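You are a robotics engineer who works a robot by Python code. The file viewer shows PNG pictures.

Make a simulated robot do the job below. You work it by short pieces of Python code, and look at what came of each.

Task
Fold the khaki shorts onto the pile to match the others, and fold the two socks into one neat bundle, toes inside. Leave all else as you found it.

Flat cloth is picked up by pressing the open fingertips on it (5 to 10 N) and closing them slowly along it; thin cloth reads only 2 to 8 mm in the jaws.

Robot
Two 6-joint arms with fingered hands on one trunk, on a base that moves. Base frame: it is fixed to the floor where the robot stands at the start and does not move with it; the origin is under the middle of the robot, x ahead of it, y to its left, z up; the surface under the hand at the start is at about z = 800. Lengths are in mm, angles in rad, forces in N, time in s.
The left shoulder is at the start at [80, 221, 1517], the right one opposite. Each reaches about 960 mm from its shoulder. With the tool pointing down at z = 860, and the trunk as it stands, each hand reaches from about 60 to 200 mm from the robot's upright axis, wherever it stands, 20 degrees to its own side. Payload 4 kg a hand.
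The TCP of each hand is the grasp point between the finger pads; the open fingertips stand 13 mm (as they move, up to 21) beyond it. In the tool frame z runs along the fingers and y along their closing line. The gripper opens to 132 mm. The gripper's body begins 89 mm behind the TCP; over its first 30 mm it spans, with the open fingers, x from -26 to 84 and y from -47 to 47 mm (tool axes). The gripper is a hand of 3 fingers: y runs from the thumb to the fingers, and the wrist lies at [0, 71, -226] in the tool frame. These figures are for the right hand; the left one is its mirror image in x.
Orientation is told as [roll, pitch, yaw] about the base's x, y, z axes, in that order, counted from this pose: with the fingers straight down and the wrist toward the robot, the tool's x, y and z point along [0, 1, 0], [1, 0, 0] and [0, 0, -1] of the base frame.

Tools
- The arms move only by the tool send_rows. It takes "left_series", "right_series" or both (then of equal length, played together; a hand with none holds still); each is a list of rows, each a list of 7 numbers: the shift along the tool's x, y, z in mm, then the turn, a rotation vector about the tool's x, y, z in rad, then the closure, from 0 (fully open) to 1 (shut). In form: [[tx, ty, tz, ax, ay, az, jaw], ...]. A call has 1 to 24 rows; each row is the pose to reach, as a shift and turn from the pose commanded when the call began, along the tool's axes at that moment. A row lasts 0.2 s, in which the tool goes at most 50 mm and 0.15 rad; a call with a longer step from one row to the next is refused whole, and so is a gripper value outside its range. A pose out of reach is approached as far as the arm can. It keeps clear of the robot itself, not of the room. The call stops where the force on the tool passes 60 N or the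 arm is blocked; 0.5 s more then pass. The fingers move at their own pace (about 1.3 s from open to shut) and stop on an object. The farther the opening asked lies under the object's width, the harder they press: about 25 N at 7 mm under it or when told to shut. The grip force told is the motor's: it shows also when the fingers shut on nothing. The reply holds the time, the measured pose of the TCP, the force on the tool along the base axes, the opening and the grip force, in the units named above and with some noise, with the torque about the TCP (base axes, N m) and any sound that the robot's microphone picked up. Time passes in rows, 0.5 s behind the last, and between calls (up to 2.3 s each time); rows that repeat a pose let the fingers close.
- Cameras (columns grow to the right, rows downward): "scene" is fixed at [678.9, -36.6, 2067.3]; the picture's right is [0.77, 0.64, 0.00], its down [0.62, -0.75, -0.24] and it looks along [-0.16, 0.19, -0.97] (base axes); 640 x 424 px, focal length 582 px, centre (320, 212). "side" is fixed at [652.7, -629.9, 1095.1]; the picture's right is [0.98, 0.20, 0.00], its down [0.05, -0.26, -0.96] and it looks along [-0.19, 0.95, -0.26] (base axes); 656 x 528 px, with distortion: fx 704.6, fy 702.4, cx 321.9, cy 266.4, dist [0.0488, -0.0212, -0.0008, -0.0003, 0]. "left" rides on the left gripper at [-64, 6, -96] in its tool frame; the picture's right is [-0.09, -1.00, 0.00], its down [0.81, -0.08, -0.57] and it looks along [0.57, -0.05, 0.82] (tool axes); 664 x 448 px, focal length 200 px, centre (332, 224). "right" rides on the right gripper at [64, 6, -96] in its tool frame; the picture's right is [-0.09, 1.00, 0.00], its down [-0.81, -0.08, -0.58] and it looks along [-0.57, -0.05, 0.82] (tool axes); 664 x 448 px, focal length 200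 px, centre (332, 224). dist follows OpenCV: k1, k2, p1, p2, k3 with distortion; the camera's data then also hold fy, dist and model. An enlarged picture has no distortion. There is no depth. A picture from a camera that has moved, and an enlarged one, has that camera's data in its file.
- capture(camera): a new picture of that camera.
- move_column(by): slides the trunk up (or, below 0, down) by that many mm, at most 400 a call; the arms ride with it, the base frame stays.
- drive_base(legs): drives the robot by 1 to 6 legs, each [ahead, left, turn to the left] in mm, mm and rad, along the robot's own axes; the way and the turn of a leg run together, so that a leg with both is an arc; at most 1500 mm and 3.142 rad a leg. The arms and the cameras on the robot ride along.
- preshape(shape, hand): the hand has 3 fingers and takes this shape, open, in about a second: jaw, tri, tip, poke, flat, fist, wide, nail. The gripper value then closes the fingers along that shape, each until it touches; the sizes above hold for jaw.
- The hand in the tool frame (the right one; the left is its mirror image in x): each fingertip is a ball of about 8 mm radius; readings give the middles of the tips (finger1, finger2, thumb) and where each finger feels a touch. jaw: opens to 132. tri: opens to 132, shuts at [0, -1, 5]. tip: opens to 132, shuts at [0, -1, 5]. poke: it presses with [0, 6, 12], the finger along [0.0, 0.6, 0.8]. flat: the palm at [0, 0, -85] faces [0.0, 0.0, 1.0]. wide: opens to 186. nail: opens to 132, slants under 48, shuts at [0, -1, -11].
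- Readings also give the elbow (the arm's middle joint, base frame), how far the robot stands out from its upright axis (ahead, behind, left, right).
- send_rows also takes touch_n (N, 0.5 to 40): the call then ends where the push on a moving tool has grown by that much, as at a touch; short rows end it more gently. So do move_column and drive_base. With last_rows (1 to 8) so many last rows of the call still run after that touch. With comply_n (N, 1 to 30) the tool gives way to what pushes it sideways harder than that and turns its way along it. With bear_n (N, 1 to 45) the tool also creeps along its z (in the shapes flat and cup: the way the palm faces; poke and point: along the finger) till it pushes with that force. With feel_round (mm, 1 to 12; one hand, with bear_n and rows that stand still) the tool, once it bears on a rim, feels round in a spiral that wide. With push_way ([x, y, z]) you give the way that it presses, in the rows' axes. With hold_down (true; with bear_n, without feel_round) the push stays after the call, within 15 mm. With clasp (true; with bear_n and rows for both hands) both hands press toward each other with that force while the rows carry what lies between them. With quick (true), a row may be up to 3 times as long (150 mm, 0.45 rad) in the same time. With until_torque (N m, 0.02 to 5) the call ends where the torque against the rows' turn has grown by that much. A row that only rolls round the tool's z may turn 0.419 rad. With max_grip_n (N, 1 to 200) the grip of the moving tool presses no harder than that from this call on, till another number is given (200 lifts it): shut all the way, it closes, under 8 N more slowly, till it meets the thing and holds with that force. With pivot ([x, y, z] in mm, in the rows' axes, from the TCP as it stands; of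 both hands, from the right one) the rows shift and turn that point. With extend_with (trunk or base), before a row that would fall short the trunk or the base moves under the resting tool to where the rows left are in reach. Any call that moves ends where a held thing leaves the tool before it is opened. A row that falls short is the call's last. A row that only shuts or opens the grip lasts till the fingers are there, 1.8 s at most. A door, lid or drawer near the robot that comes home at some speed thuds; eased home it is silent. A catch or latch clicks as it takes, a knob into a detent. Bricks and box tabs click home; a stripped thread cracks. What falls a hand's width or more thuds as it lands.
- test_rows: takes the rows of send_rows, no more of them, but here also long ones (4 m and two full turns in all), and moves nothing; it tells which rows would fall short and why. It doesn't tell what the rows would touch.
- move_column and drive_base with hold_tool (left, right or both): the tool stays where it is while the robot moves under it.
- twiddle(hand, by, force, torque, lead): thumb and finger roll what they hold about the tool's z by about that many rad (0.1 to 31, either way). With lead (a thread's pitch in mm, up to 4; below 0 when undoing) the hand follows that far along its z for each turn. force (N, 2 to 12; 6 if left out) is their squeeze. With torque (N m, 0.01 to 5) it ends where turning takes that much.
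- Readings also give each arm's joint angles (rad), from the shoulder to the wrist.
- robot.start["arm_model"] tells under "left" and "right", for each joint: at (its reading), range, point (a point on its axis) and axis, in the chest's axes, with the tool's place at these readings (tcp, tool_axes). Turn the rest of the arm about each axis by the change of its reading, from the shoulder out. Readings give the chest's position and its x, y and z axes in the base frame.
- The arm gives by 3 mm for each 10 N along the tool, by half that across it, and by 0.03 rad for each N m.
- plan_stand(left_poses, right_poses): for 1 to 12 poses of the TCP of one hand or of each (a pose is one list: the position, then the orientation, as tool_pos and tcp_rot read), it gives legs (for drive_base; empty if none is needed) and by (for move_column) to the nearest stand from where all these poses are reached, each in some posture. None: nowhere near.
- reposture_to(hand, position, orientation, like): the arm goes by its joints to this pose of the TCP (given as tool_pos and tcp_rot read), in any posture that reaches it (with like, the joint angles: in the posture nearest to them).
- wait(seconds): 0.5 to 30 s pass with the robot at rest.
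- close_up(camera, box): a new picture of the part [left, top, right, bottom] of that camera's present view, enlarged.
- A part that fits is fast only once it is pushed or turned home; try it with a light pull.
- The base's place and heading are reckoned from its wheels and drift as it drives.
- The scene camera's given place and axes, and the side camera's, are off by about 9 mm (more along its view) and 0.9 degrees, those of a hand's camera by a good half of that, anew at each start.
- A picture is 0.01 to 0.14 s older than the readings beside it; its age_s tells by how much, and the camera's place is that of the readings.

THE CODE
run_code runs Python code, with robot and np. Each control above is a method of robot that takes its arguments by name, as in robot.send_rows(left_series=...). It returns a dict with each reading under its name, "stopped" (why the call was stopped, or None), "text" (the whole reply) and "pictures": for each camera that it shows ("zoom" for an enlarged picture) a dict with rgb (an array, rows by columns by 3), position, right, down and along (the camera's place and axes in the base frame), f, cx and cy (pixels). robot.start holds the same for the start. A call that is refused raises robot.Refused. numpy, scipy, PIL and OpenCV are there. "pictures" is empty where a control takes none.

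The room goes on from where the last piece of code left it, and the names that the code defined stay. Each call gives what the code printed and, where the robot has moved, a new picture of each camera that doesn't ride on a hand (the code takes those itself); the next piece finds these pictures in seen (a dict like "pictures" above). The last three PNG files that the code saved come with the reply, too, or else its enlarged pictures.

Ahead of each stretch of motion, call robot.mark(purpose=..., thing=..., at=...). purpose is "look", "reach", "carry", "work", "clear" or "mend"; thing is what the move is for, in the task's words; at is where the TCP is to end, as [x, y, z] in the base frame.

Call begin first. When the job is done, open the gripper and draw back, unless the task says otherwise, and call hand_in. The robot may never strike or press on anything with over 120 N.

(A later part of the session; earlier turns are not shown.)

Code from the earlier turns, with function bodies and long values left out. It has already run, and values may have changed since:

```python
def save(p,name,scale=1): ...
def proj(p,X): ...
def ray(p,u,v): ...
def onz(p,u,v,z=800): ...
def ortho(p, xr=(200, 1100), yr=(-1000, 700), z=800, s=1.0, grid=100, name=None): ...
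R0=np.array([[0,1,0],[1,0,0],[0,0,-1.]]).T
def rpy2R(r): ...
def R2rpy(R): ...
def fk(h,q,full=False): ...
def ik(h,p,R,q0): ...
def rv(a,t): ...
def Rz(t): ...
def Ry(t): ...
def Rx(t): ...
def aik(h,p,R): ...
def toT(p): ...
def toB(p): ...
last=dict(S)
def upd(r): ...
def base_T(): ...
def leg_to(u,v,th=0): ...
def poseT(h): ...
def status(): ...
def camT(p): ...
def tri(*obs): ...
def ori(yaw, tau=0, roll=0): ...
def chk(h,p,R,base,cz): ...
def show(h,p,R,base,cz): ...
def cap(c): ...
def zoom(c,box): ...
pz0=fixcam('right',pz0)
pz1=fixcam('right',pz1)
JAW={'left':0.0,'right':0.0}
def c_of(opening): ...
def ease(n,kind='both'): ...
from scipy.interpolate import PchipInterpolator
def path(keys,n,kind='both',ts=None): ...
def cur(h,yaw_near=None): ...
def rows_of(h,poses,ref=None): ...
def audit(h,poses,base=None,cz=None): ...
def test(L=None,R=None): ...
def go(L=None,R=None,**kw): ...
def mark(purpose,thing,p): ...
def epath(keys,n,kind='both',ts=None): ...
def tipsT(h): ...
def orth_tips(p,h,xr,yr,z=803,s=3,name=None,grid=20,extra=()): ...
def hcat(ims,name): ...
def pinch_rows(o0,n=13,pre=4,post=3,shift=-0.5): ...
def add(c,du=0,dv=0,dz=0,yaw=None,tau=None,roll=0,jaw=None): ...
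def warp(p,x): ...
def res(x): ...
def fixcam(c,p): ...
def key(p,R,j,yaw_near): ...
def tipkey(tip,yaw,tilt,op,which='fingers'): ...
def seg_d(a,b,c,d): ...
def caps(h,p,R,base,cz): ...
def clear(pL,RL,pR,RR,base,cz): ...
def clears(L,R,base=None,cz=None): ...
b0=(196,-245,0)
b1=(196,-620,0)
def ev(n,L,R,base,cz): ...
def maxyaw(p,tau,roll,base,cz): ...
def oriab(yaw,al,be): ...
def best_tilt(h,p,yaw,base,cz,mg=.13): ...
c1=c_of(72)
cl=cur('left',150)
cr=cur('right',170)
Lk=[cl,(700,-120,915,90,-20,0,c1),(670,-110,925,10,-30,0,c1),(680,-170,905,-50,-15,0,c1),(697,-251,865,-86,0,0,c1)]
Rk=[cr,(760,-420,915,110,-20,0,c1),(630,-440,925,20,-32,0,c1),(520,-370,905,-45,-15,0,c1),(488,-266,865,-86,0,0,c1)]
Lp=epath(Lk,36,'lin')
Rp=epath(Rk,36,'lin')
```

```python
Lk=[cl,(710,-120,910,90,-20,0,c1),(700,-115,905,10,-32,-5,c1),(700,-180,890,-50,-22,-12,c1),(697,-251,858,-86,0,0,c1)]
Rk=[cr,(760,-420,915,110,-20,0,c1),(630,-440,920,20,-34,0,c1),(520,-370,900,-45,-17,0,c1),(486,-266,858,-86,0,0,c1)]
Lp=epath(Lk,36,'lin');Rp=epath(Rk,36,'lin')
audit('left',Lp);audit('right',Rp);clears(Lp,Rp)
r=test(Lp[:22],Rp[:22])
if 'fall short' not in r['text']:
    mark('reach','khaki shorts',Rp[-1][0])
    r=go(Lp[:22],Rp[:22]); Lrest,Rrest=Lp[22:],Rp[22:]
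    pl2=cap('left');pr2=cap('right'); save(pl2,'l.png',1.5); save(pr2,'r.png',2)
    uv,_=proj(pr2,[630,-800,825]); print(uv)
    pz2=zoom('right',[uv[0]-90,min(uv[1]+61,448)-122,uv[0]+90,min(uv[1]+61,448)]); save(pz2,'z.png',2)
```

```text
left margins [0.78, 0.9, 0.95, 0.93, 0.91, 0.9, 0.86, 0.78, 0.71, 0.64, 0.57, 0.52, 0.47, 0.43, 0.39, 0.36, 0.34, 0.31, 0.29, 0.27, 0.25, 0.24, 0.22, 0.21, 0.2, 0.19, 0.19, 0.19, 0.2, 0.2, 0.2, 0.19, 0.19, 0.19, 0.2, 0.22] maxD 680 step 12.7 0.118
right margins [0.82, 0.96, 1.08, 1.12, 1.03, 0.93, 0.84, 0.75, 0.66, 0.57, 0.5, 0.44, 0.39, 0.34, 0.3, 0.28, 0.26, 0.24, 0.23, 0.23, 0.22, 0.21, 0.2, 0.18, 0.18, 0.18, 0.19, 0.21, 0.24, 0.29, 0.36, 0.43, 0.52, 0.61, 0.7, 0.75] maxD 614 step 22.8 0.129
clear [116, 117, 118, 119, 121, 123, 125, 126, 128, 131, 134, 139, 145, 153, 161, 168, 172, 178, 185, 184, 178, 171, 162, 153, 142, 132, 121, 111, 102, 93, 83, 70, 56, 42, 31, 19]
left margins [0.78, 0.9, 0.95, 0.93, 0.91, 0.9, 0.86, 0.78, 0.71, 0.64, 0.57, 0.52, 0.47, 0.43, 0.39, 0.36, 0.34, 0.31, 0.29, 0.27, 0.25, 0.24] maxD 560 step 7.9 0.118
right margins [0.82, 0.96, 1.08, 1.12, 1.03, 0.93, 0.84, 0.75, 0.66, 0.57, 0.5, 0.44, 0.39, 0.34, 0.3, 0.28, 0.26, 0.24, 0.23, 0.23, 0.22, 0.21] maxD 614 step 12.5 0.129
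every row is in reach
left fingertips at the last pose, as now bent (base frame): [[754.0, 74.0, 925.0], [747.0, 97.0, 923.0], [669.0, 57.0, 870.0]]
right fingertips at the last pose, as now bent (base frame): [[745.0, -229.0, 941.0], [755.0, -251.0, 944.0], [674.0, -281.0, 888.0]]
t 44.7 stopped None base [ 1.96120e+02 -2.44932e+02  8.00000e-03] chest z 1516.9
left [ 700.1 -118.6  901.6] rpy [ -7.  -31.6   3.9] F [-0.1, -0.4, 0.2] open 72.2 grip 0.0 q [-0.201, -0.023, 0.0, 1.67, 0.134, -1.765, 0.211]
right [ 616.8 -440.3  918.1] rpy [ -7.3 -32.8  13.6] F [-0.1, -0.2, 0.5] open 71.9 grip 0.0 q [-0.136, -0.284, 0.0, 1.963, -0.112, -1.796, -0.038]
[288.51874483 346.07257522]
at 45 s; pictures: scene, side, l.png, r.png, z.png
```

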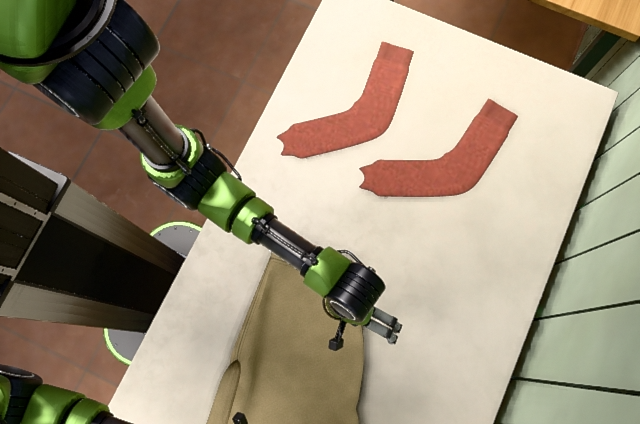

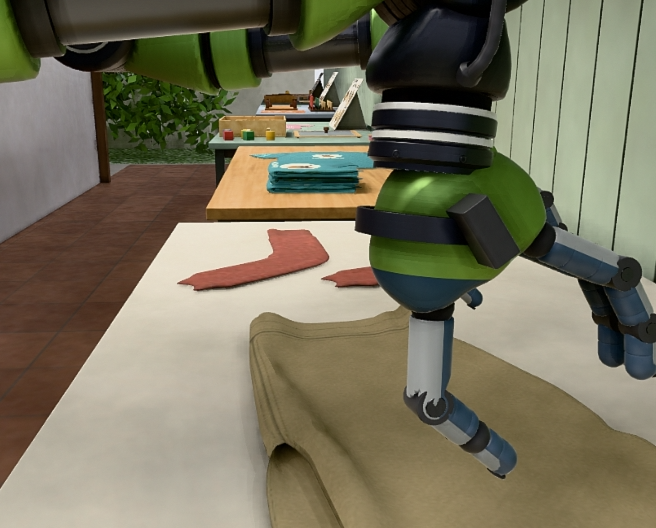

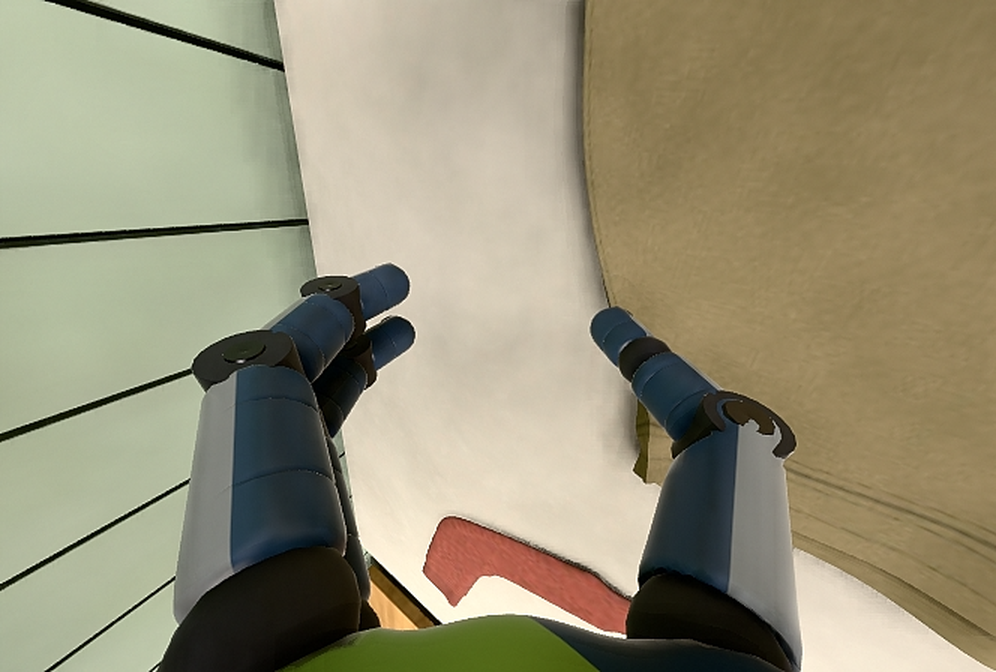

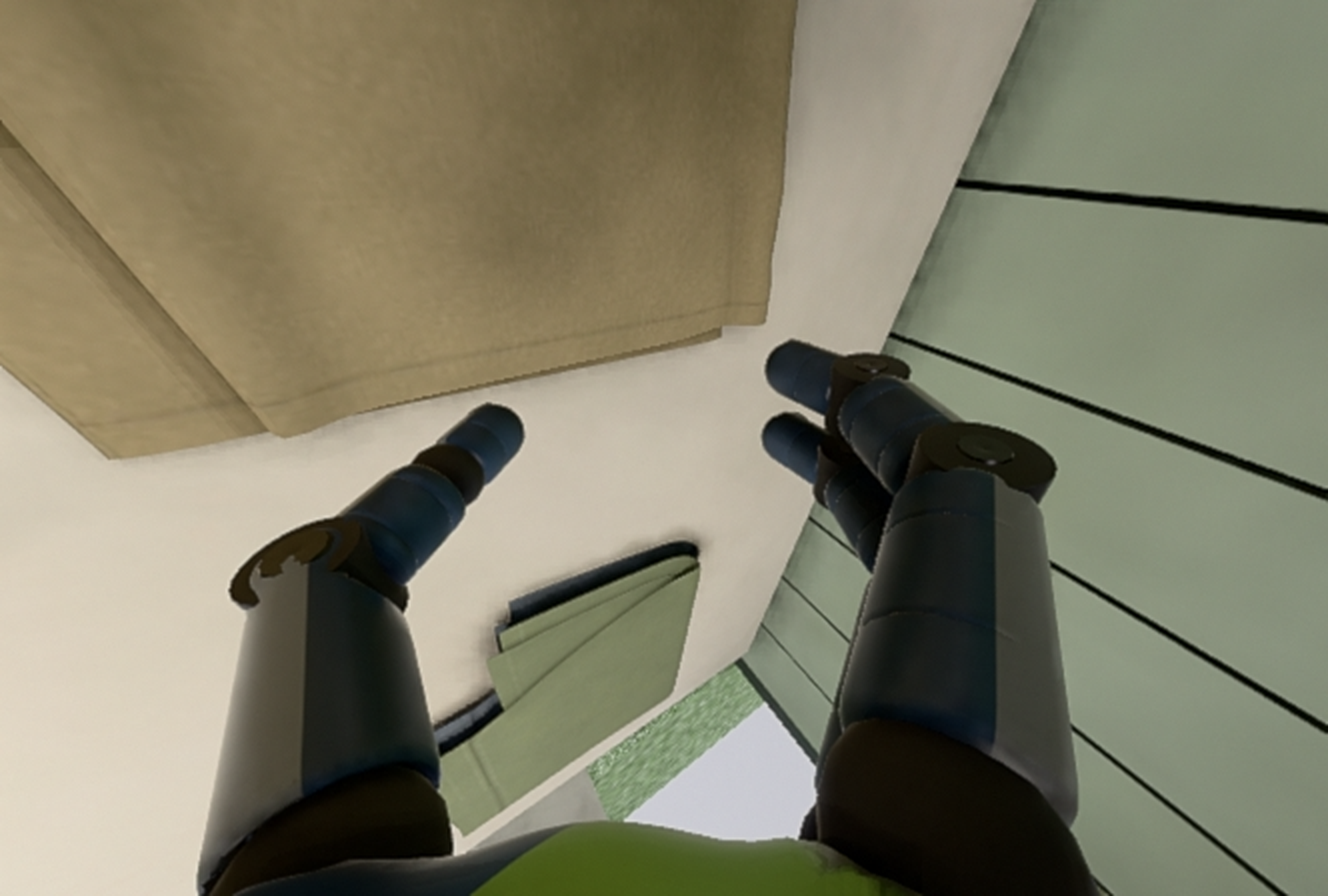

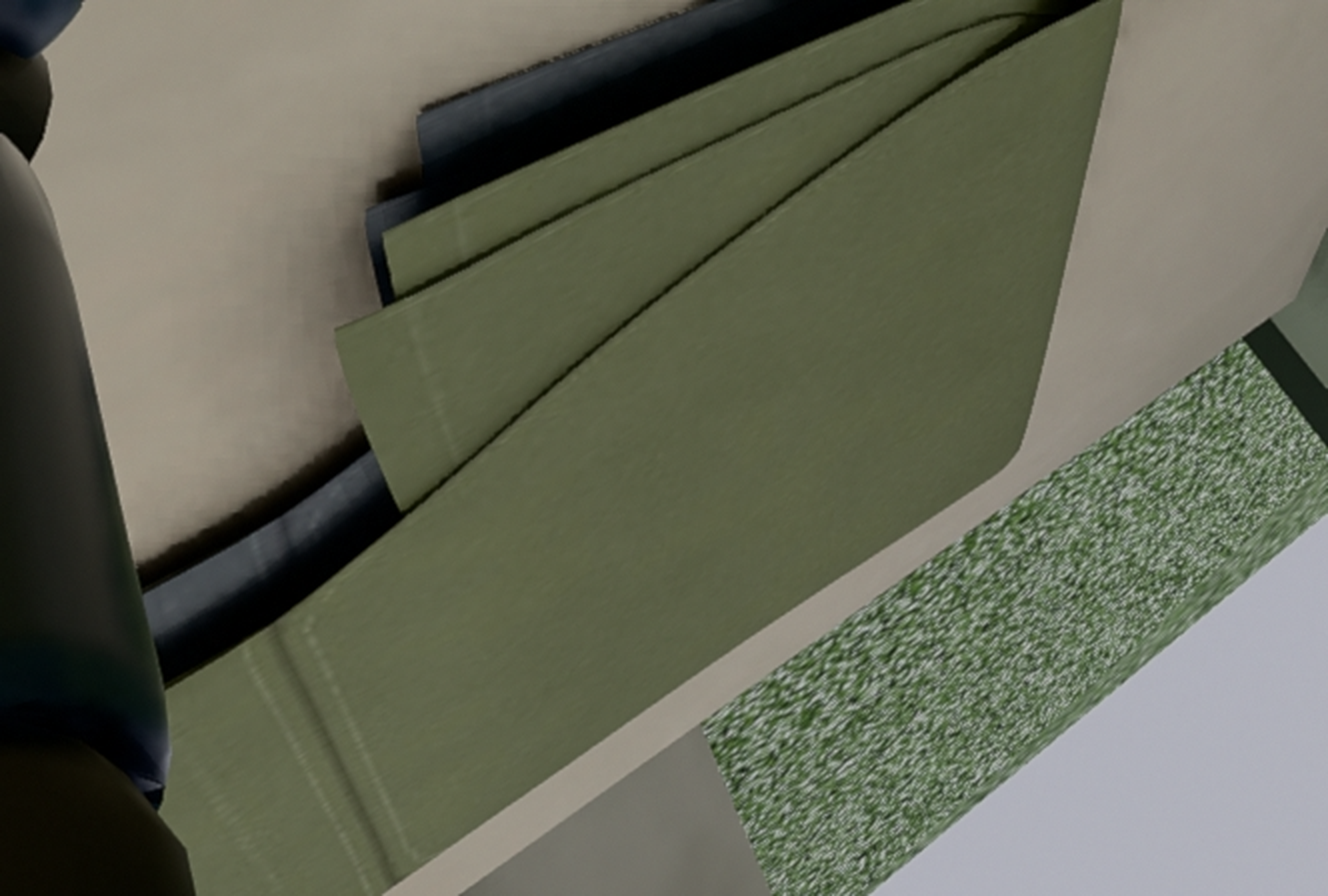

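```python
print('navy hem',tri((pz1,403/2,157/2),(pz0,292,147),(pz2,419/2,116/2)))
print('green hem top',tri((pz1,311/2,305/2),(pz0,271,202),(pz2,335/2,329/2)))
print('green hem low',tri((pz1,352/2,248/2),(pz0,280,181),(pz2,384/2,234/2)))
print('green waist centre',tri((pz1,262/2,780/2),(pz0,259,357),(pr2,464/2,835/2)))
print('crease centre',tri((pz1,1108/2,746/2),(pz2,1016/2,457/2)))
print('crease seam',tri((pz1,1160/2,308/2),(pr2,698/2,567/2)))
print('band stitch seam side',tri((pz1,268/2,501/2),(pz2,272/2,625/2)),'centre side',tri((pz1,385/2,774/2),(pz2,393/2,885/2)))
a=ortho(pz1,xr=(460,820),yr=(-1000,-600),z=830,s=1.8,grid=50); b=ortho(pr2,xr=(460,820),yr=(-1000,-600),z=830,s=1.8,grid=50); hcat([a,b],'o1.png')
r=test(Lrest,Rrest)
if 'fall short' not in r['text']:
    r=go(Lrest,Rrest)
    pl=cap('left');pr=cap('right')
    a=orth_tips(pl,'left',(600,800),(-360,-140),z=808); b=orth_tips(pr,'right',(400,600),(-380,-160),z=810); hcat([a,b],'o2.png')
```

```text
navy hem (array([ 591.3, -665.1,  792. ]), [2.2, 3.4, 1.2])
green hem top (array([ 565.8, -694. ,  812.1]), [1.9, 3.6, 1.8])
green hem low (array([ 578. , -676.5,  807.6]), [1.8, 2.5, 0.7])
green waist centre (array([ 500.6, -982.5,  818.9]), [1.9, 4.5, 2.7])
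crease centre (array([ 770.5, -978.9,  820.6]), [1.3, 1.3])
crease seam (array([ 768.6, -706.1,  816. ]), [0.3, 0.3])
band stitch seam side (array([ 534.8, -797.5,  814.3]), [0.3, 0.3]) centre side (array([ 537.5, -995. ,  817.4]), [1.2, 1.2])
left margins [0.22, 0.2, 0.19, 0.19, 0.19, 0.19, 0.19, 0.2, 0.19, 0.19, 0.18, 0.18, 0.19, 0.21] maxD 679 step 12.7 0.118
right margins [0.19, 0.18, 0.17, 0.17, 0.18, 0.21, 0.24, 0.29, 0.35, 0.43, 0.52, 0.61, 0.7, 0.75] maxD 501 step 22.8 0.129
every row is in reach
left fingertips at the last pose, as now bent (base frame): [[742.0, -103.0, 853.0], [765.0, -95.0, 853.0], [724.0, -15.0, 854.0]]
right fingertips at the last pose, as now bent (base frame): [[565.0, -165.0, 854.0], [542.0, -173.0, 854.0], [524.0, -85.0, 855.0]]
t 48.8 stopped None base [ 1.96120e+02 -2.44932e+02  8.00000e-03] chest z 1516.2
left [ 698.3 -250.   858.7] rpy [  0.1  -0.1 -85.9] F [0.1, -0.8, 0.7] open 72.2 grip 0.1 q [-0.613, 0.443, 0.0, 0.913, -0.538, -1.803, -0.895]
right [ 487.1 -265.8  858.1] rpy [ -0.1  -0.1 -86. ] F [-0.3, 0.9, -1.1] open 71.9 grip 0.1 q [-0.531, -0.335, 0.0, 1.826, 0.658, -1.215, 1.888]
at 49 s; pictures: scene, side, o1.png, o2.png
```

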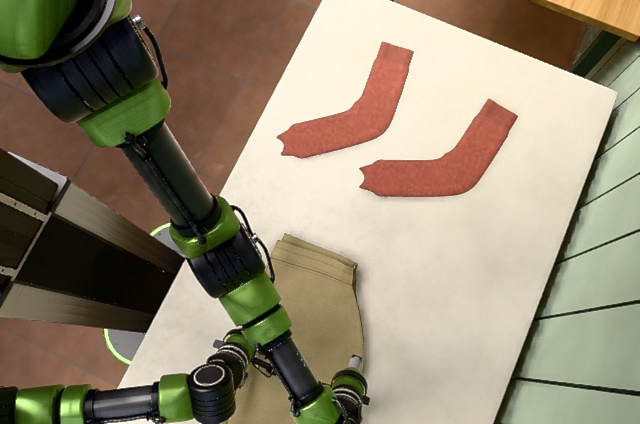

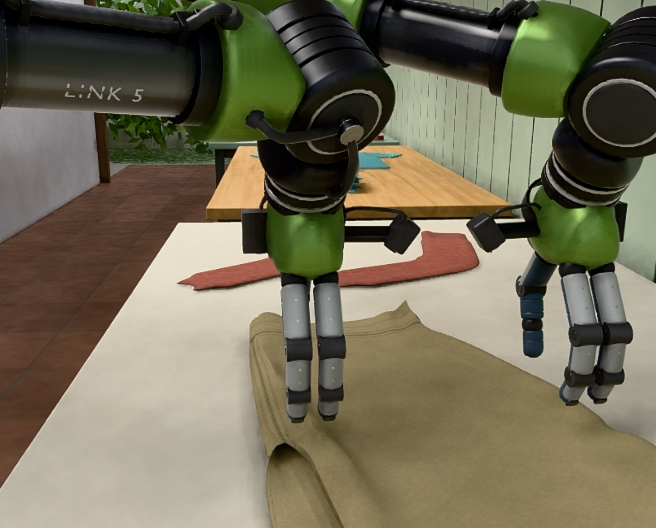

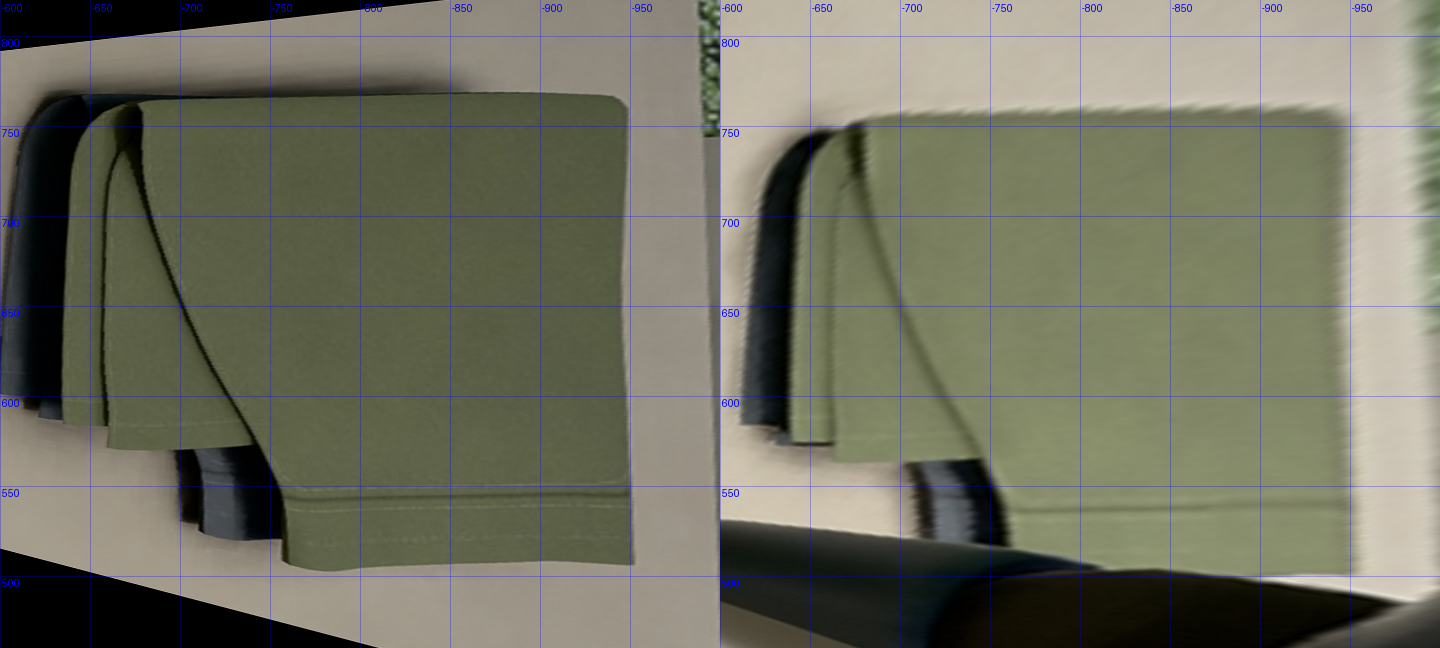

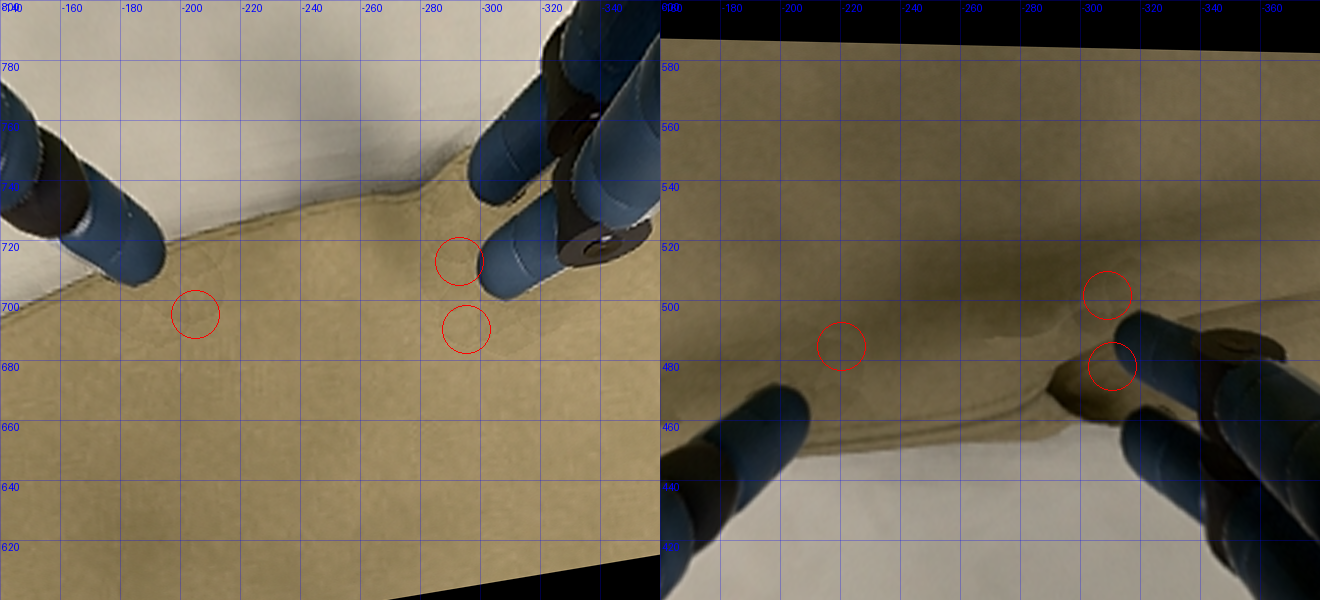

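```python
cl=cur('left',-86);cr=cur('right',-86)
Lp=epath([cl,(695,-251,840,-86,0,0,c1),(695,-251,808,-86,0,0,c1)],10,'lin')
Rp=epath([cr,(491,-266,840,-86,0,0,c1),(491,-266,808,-86,0,0,c1)],10,'lin')
mark('reach','khaki shorts',(491,-266,817))
r=go(Lp,Rp,touch_n=3)
if r['stopped'] and 'force' in r['stopped'] and poseT('right')[0][2]<826:
    mark('work','khaki shorts',(491,-266,815))
    r=upd(robot.send_rows(left_series=pinch_rows(72,n=17,shift=0),right_series=pinch_rows(72,n=17,shift=0),bear_n=8)); JAW['left']=JAW['right']=1.0
    status(); print(last['left_fingertips'],last['right_fingertips'])
    pl=zoom('left',[220,110,460,272]);pr=zoom('right',[210,110,450,272]); save(pl,'l.png',1.5); save(pr,'r.png',1.5)
    sd=zoom('side',[220,300,656,528]); save(sd,'z.png',2)
```

```text
t 51.3 stopped stopped in row 10 (left hand): the force on the tool changed by as much as was asked; the commanded pose now lies on the row's line, as far along as the tool got base [ 1.96120e+02 -2.44932e+02  8.00000e-03] chest z 1515.8
left [ 695.6 -252.7  816.7] rpy [ -0.1  -0.3 -85.9] F [-1.2, 0.0, 2.7] open 71.9 grip 0.1 q [-0.616, 0.518, 0.0, 0.661, -0.52, -1.651, -0.805]
right [ 490.1 -265.9  820. ] rpy [ -0.1  -0.1 -86. ] F [-0.8, 0.2, 1.0] open 71.9 grip 0.1 q [-0.524, -0.302, 0.0, 1.682, 0.688, -1.134, 1.808]
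t 60.9 stopped None base [ 1.96120e+02 -2.44932e+02  8.00000e-03] chest z 1516.3
left [ 697.  -252.1  816.4] rpy [  0.1  -0.2 -86.1] F [-0.4, -0.6, 7.6] open 16.5 grip 25.1 q [-0.616, 0.538, 0.0, 0.618, -0.52, -1.628, -0.789]
right [ 491.2 -264.9  815.1] rpy [  0.1   0.1 -86.2] F [2.0, -0.1, 8.4] open 15.1 grip 24.3 q [-0.524, -0.297, 0.0, 1.663, 0.691, -1.119, 1.796]
[[-11.9, 11.4, 3.7], [12.1, 11.2, 2.9], [0.6, -9.6, 1.3]] [[11.7, 9.6, 3.5], [-11.7, 9.7, 2.6], [0.2, -10.0, 0.5]]
at 61 s; pictures: scene, side, l.png, r.png, z.png
```

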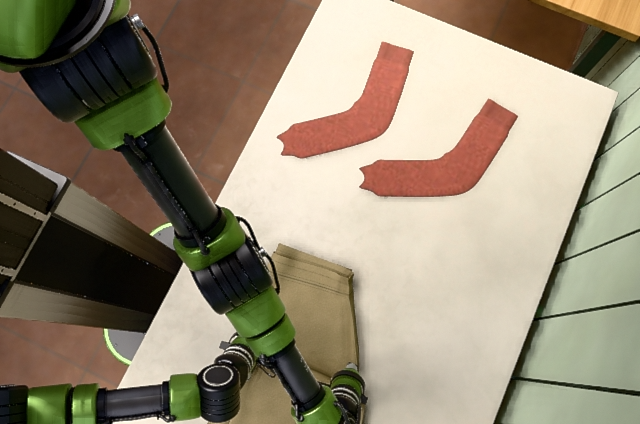

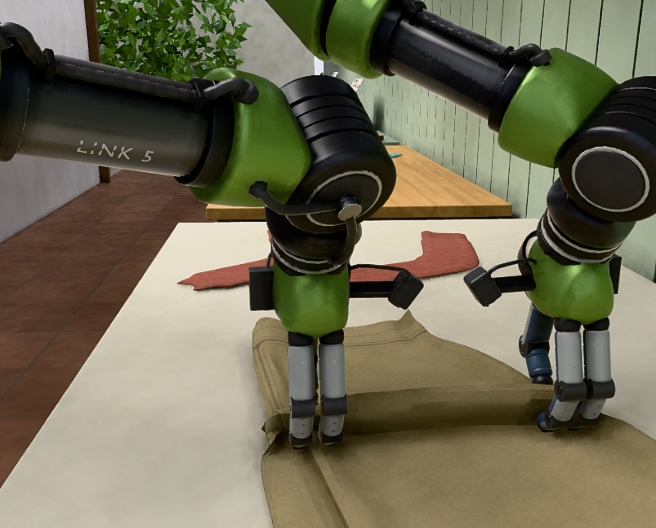

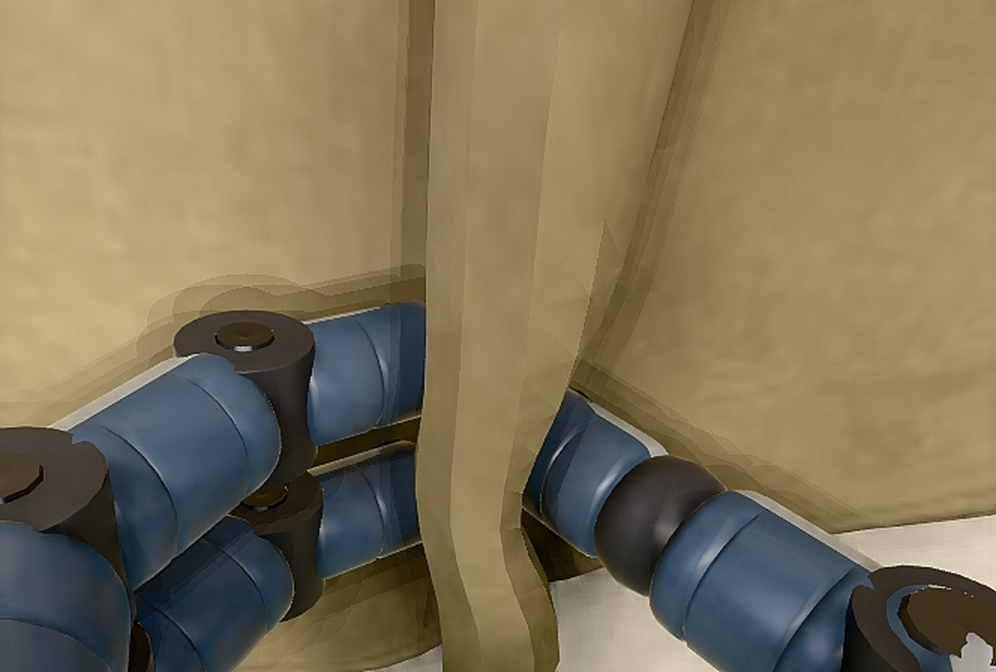

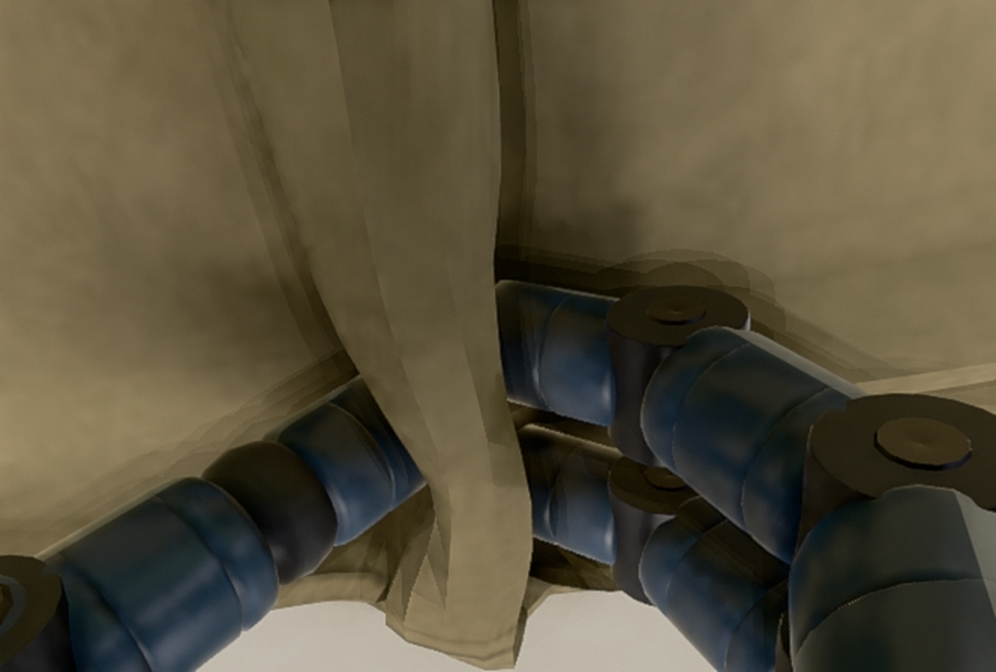

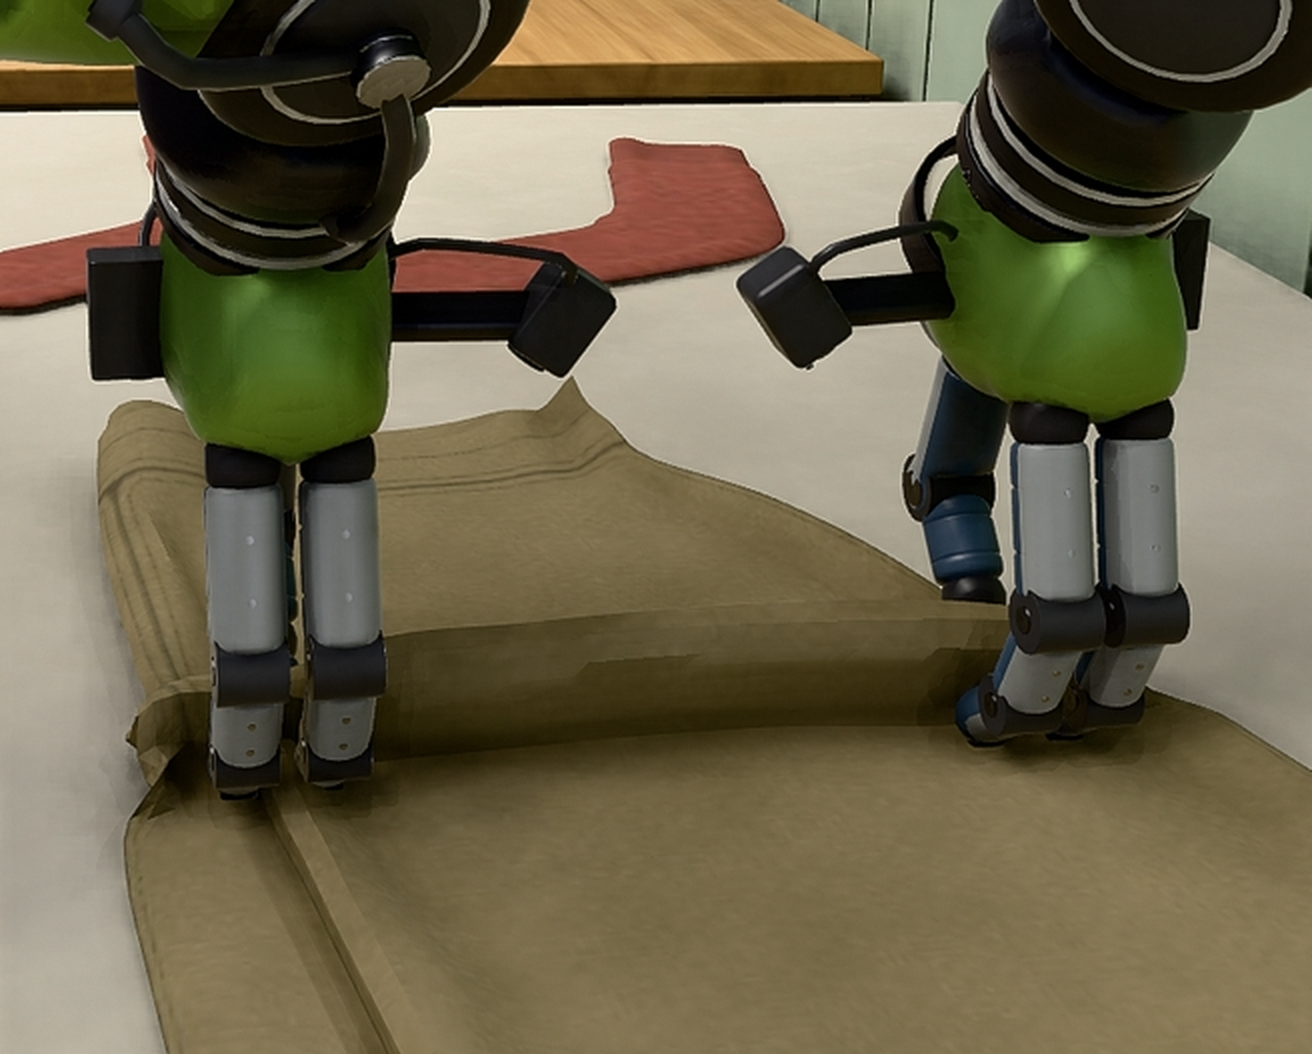

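```python
mark('carry','khaki shorts',(491,-265,883))
r=upd(robot.move_column(by=68)); status()
pl=cap('left');pr=cap('right'); save(pl,'l.png',1.5); save(pr,'r.png',1.5)
sd=zoom('side',[180,250,656,528]); save(sd,'z.png',2)
```

```text
t 62.5 stopped None base [ 1.96120e+02 -2.44932e+02  8.00000e-03] chest z 1586.4
left [ 696.3 -250.3  878. ] rpy [ -0.1  -0.1 -85.8] F [-0.2, -0.9, -0.6] open 16.0 grip 24.7 q [-0.616, 0.539, 0.0, 0.602, -0.522, -1.62, -0.784]
right [ 492.4 -266.4  881.8] rpy [  0.   -0.2 -86.1] F [0.8, 0.3, -1.1] open 14.0 grip 25.5 q [-0.525, -0.295, 0.0, 1.655, 0.693, -1.112, 1.794]
at 63 s; pictures: scene, side, l.png, r.png, z.png
```

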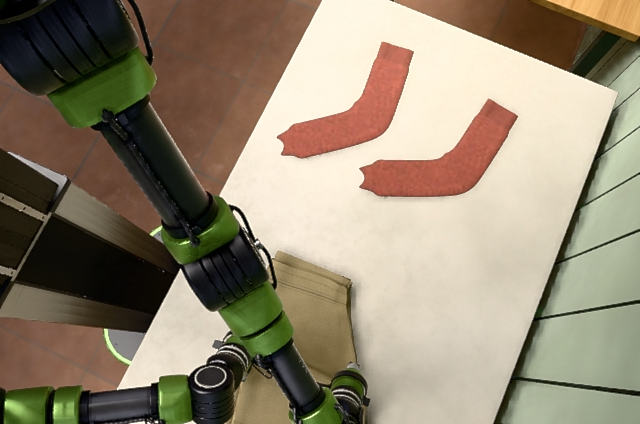

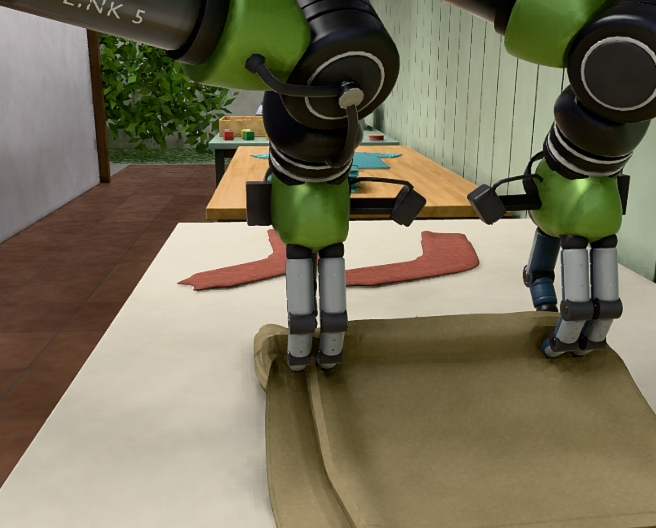

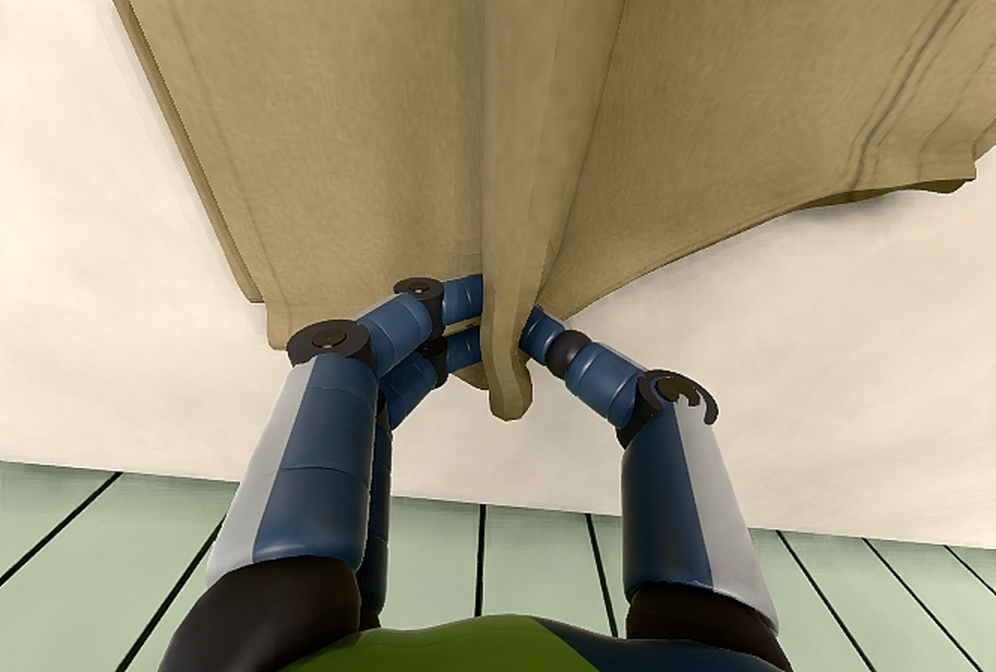

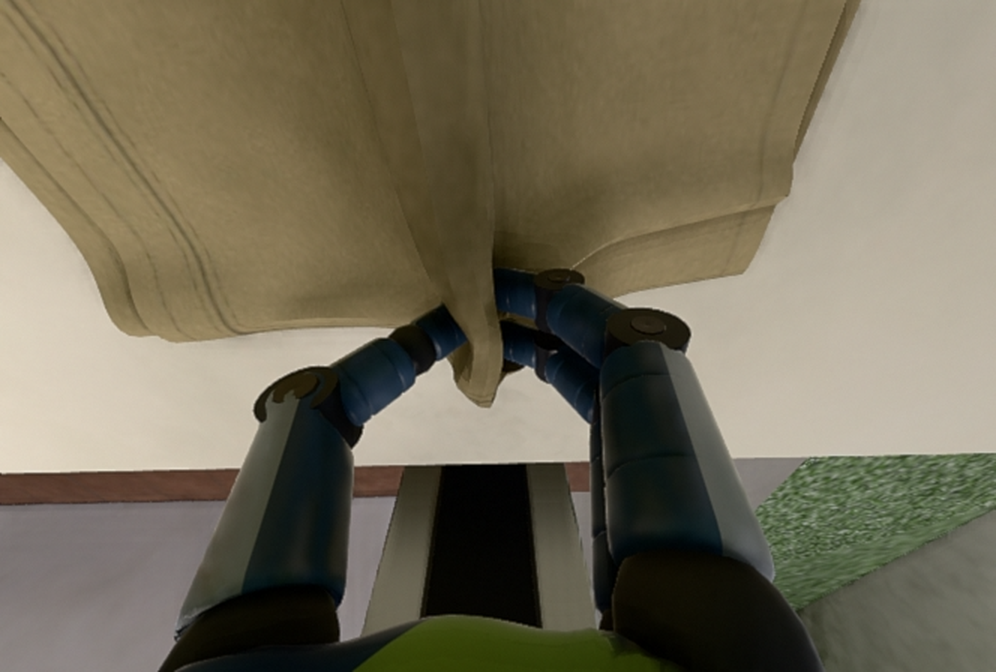

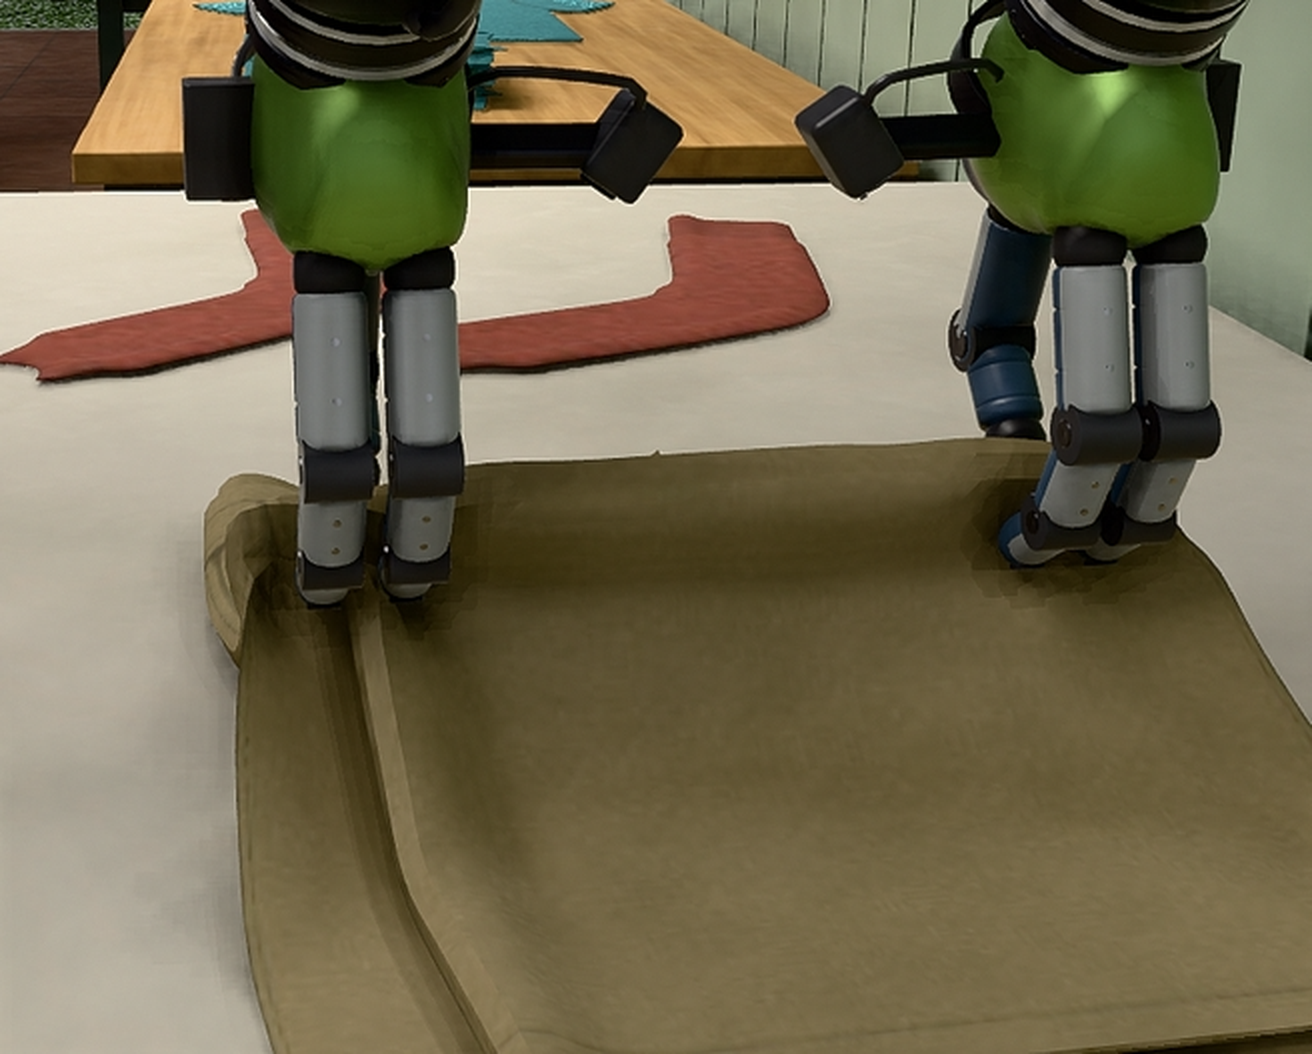

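```python
HS=102.0
def pair(keys,n,kind='both',ts=None):
    """keys: (Cu,Cv,z,phi,alL,beL,alR,beR,jaw)"""
    K=np.array(keys,float)
    if ts is None: ts=np.r_[0,np.cumsum(np.linalg.norm(np.diff(K[:,:3],axis=0),axis=1)+2*np.abs(np.diff(K[:,3]))+1.5*np.abs(np.diff(K[:,4])))]
    ts=np.array(ts,float); V=PchipInterpolator(ts/ts[-1],K,axis=0)(ease(n,kind)); L=[];R=[]
    for x in V:
        d=HS*np.array([np.cos(np.radians(x[3])),np.sin(np.radians(x[3])),0]); j=float(np.clip(x[8],0,1))
        L.append((x[:3]+d,oriab(x[3]-90,x[4],x[5]),j)); R.append((x[:3]-d,oriab(x[3]-90,x[6],x[7]),j))
    return L,R
Lp,Rp=pair([(594.3,-258.3,880,4.4,0,0,0,0,1),(594,-260,960,5.5,-13,0,-6,0,1),(591,-266,1028,12,-32,5,-18,0,1),(576,-303,1072,35,-43,5,-31,2,1),(550,-362,1088,65,-47,0,-43,0,1),(520,-420,1090,90,-47,-4,-45,0,1)],24)
clears(Lp,Rp); r=test(Lp,Rp)
if 'fall short' not in r['text']:
    mark('carry','khaki shorts',Rp[-1][0])
    r=go(Lp,Rp)
    pl=cap('left');pr=cap('right'); save(pl,'l.png',1.5); save(pr,'r.png',1.5)
```

```text
clear [20, 20, 20, 19, 18, 20, 20, 18, 17, 17, 18, 19, 19, 18, 18, 18, 19, 20, 22, 24, 25, 26, 27, 27]
left margins [0.38, 0.34, 0.29, 0.25, 0.21, 0.18, 0.17, 0.18, 0.19, 0.19, 0.18, 0.18, 0.18, 0.19, 0.19, 0.2, 0.2, 0.2, 0.2, 0.19, 0.19, 0.18, 0.18, 0.18] maxD 705 step 21.2 0.122
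right margins [0.86, 0.85, 0.82, 0.77, 0.7, 0.64, 0.57, 0.49, 0.4, 0.32, 0.25, 0.19, 0.15, 0.13, 0.13, 0.16, 0.15, 0.13, 0.12, 0.12, 0.12, 0.13, 0.13, 0.14] maxD 540 step 23.6 0.132
right hand would fall short: row 22, 23, 24 (row 22: the arm would meet the robot's body; short by 7.0 mm and 0.052 rad; no clear posture reaches the last pose from here; it does with the base -71.0 mm ahead and 71.0 to the left; it does with the tool turned by [-0.07, -0.209, -0.14] rad about the base axes; with extend_with the robot looks for a place from which the rows are in reach)
left fingertips at the last pose, as now bent (base frame): [[596.0, -180.0, 1098.0], [591.0, -157.0, 1097.0], [578.0, -172.0, 1083.0]]
right fingertips at the last pose, as now bent (base frame): [[643.0, -353.0, 1093.0], [648.0, -376.0, 1092.0], [630.0, -368.0, 1080.0]]
at 63 s; pictures: scene, side
```

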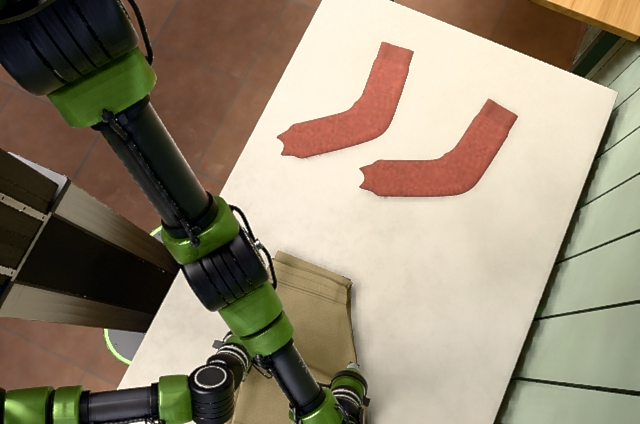

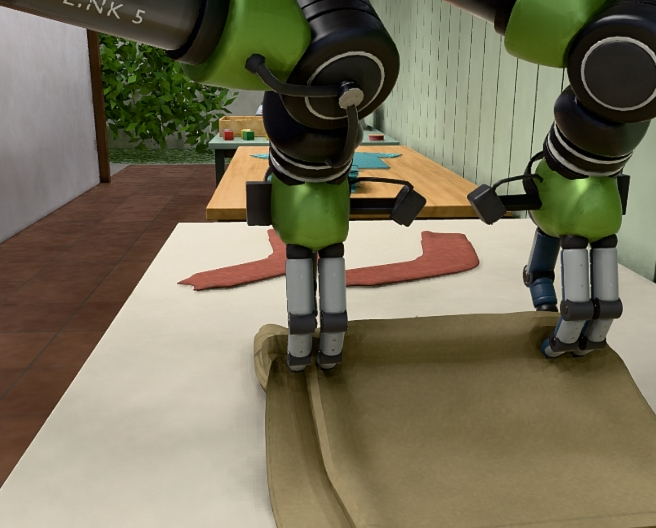

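```python
Lp,Rp=pair([(594.3,-258.3,880,4.4,0,0,0,0,1),(594,-260,960,5.5,-13,0,-6,0,1),(592,-266,1028,12,-32,5,-18,0,1),(584,-303,1072,35,-43,5,-31,2,1),(570,-362,1088,65,-47,0,-43,0,1),(555,-420,1090,90,-46,-4,-44,0,1)],24)
clears(Lp,Rp); r=test(Lp,Rp)
if 'fall short' not in r['text']:
    mark('carry','khaki shorts',Rp[-1][0])
    r=go(Lp,Rp)
    pl=cap('left');pr=cap('right'); save(pl,'l.png',1.5); save(pr,'r.png',1.5)
```

```text
clear [20, 20, 20, 19, 18, 20, 20, 18, 17, 17, 18, 19, 19, 18, 18, 18, 18, 20, 22, 24, 25, 26, 27, 27]
left margins [0.38, 0.34, 0.29, 0.25, 0.21, 0.18, 0.17, 0.18, 0.19, 0.19, 0.18, 0.18, 0.18, 0.19, 0.19, 0.2, 0.2, 0.2, 0.2, 0.19, 0.18, 0.18, 0.17, 0.17] maxD 705 step 20.9 0.122
right margins [0.86, 0.85, 0.82, 0.77, 0.7, 0.64, 0.58, 0.49, 0.41, 0.33, 0.26, 0.19, 0.15, 0.12, 0.12, 0.14, 0.18, 0.16, 0.15, 0.16, 0.16, 0.17, 0.18, 0.19] maxD 540 step 23.7 0.133
right hand would fall short: row 24 (row 24: the arm would meet the robot's body; short by 5.0 mm and 0.035 rad; no clear posture reaches the last pose from here; it does with the base 0.0 mm ahead and 100.0 to the left; it does with the tool turned by [0.175, 0.052, 0.175] rad about the base axes; with extend_with the robot looks for a place from which the rows are in reach)
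left fingertips at the last pose, as now bent (base frame): [[630.0, -171.0, 1098.0], [625.0, -148.0, 1096.0], [612.0, -163.0, 1083.0]]
right fingertips at the last pose, as now bent (base frame): [[676.0, -343.0, 1093.0], [682.0, -367.0, 1092.0], [664.0, -359.0, 1080.0]]
at 63 s; pictures: scene, side
```

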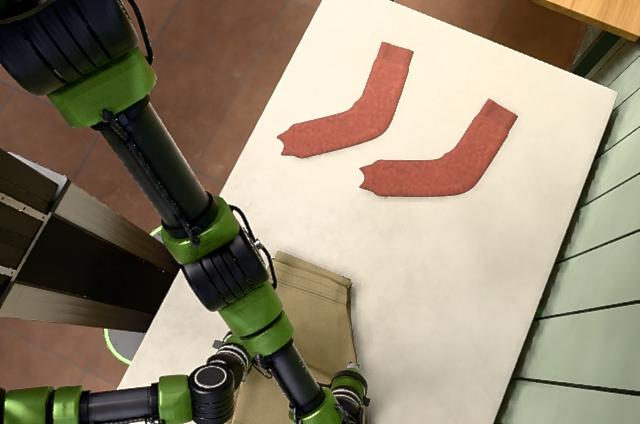

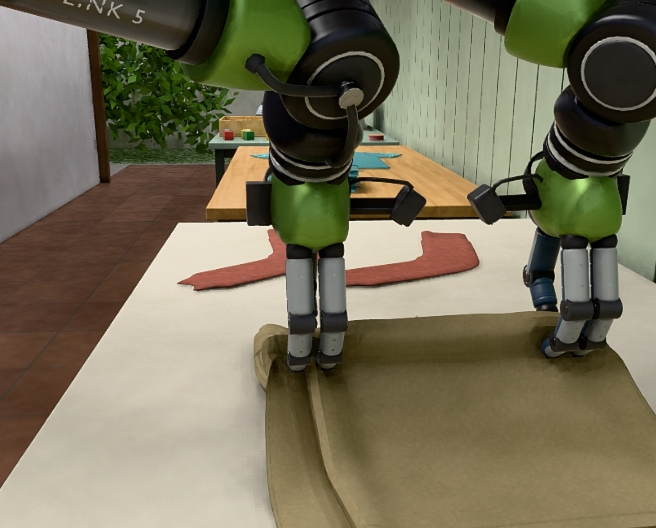

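```python
def quiet_ok(L=None,R=None):
    kw={}
    if L: kw['left_series']=rows_of('left',L)
    if R: kw['right_series']=rows_of('right',R)
    t=robot.test_rows(**kw)['text']; return 'fall short' not in t,t
for eu,ev_ in [(565,-412),(575,-412),(580,-405),(595,-405)]:
    Lp,Rp=pair([(594.3,-258.3,880,4.4,0,0,0,0,1),(594,-260,960,5.5,-13,0,-6,0,1),(593,-266,1028,12,-32,5,-18,0,1),((594*2+eu)/3,-301,1072,35,-43,5,-31,2,1),((594+2*eu)/3,-357,1088,65,-47,0,-43,0,1),(eu,ev_,1090,90,-46,-4,-43,0,1)],24)
    ok,t=quiet_ok(Lp,Rp); print(eu,ev_,ok)
    if ok: break
if ok:
    mark('carry','khaki shorts',Rp[-1][0])
    r=go(Lp,Rp); print(last['stands out'])
    pl=cap('left');pr=cap('right'); save(pl,'l.png',1.5); save(pr,'r.png',1.5)
```

```text
565 -412 True
t 68.0 stopped None base [ 1.96094e+02 -2.45028e+02  8.00000e-03] chest z 1585.2
left [ 564.  -311.6 1092.8] rpy [ -3.4 -46.1  -0.7] F [1.0, 0.2, -0.7] open 13.4 grip 25.1 q [-1.004, -0.119, 0.0, 2.068, -0.065, -1.852, 0.925]
right [ 563.6 -513.4 1086.8] rpy [  0.1 -43.1  -0.1] F [0.7, -0.3, -1.3] open 13.9 grip 24.4 q [0.267, -0.503, 0.0, 2.367, 0.016, -1.812, -0.258]
[394.0, 290.0, 319.0, 320.0]
at 68 s; pictures: scene, side, l.png, r.png
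```

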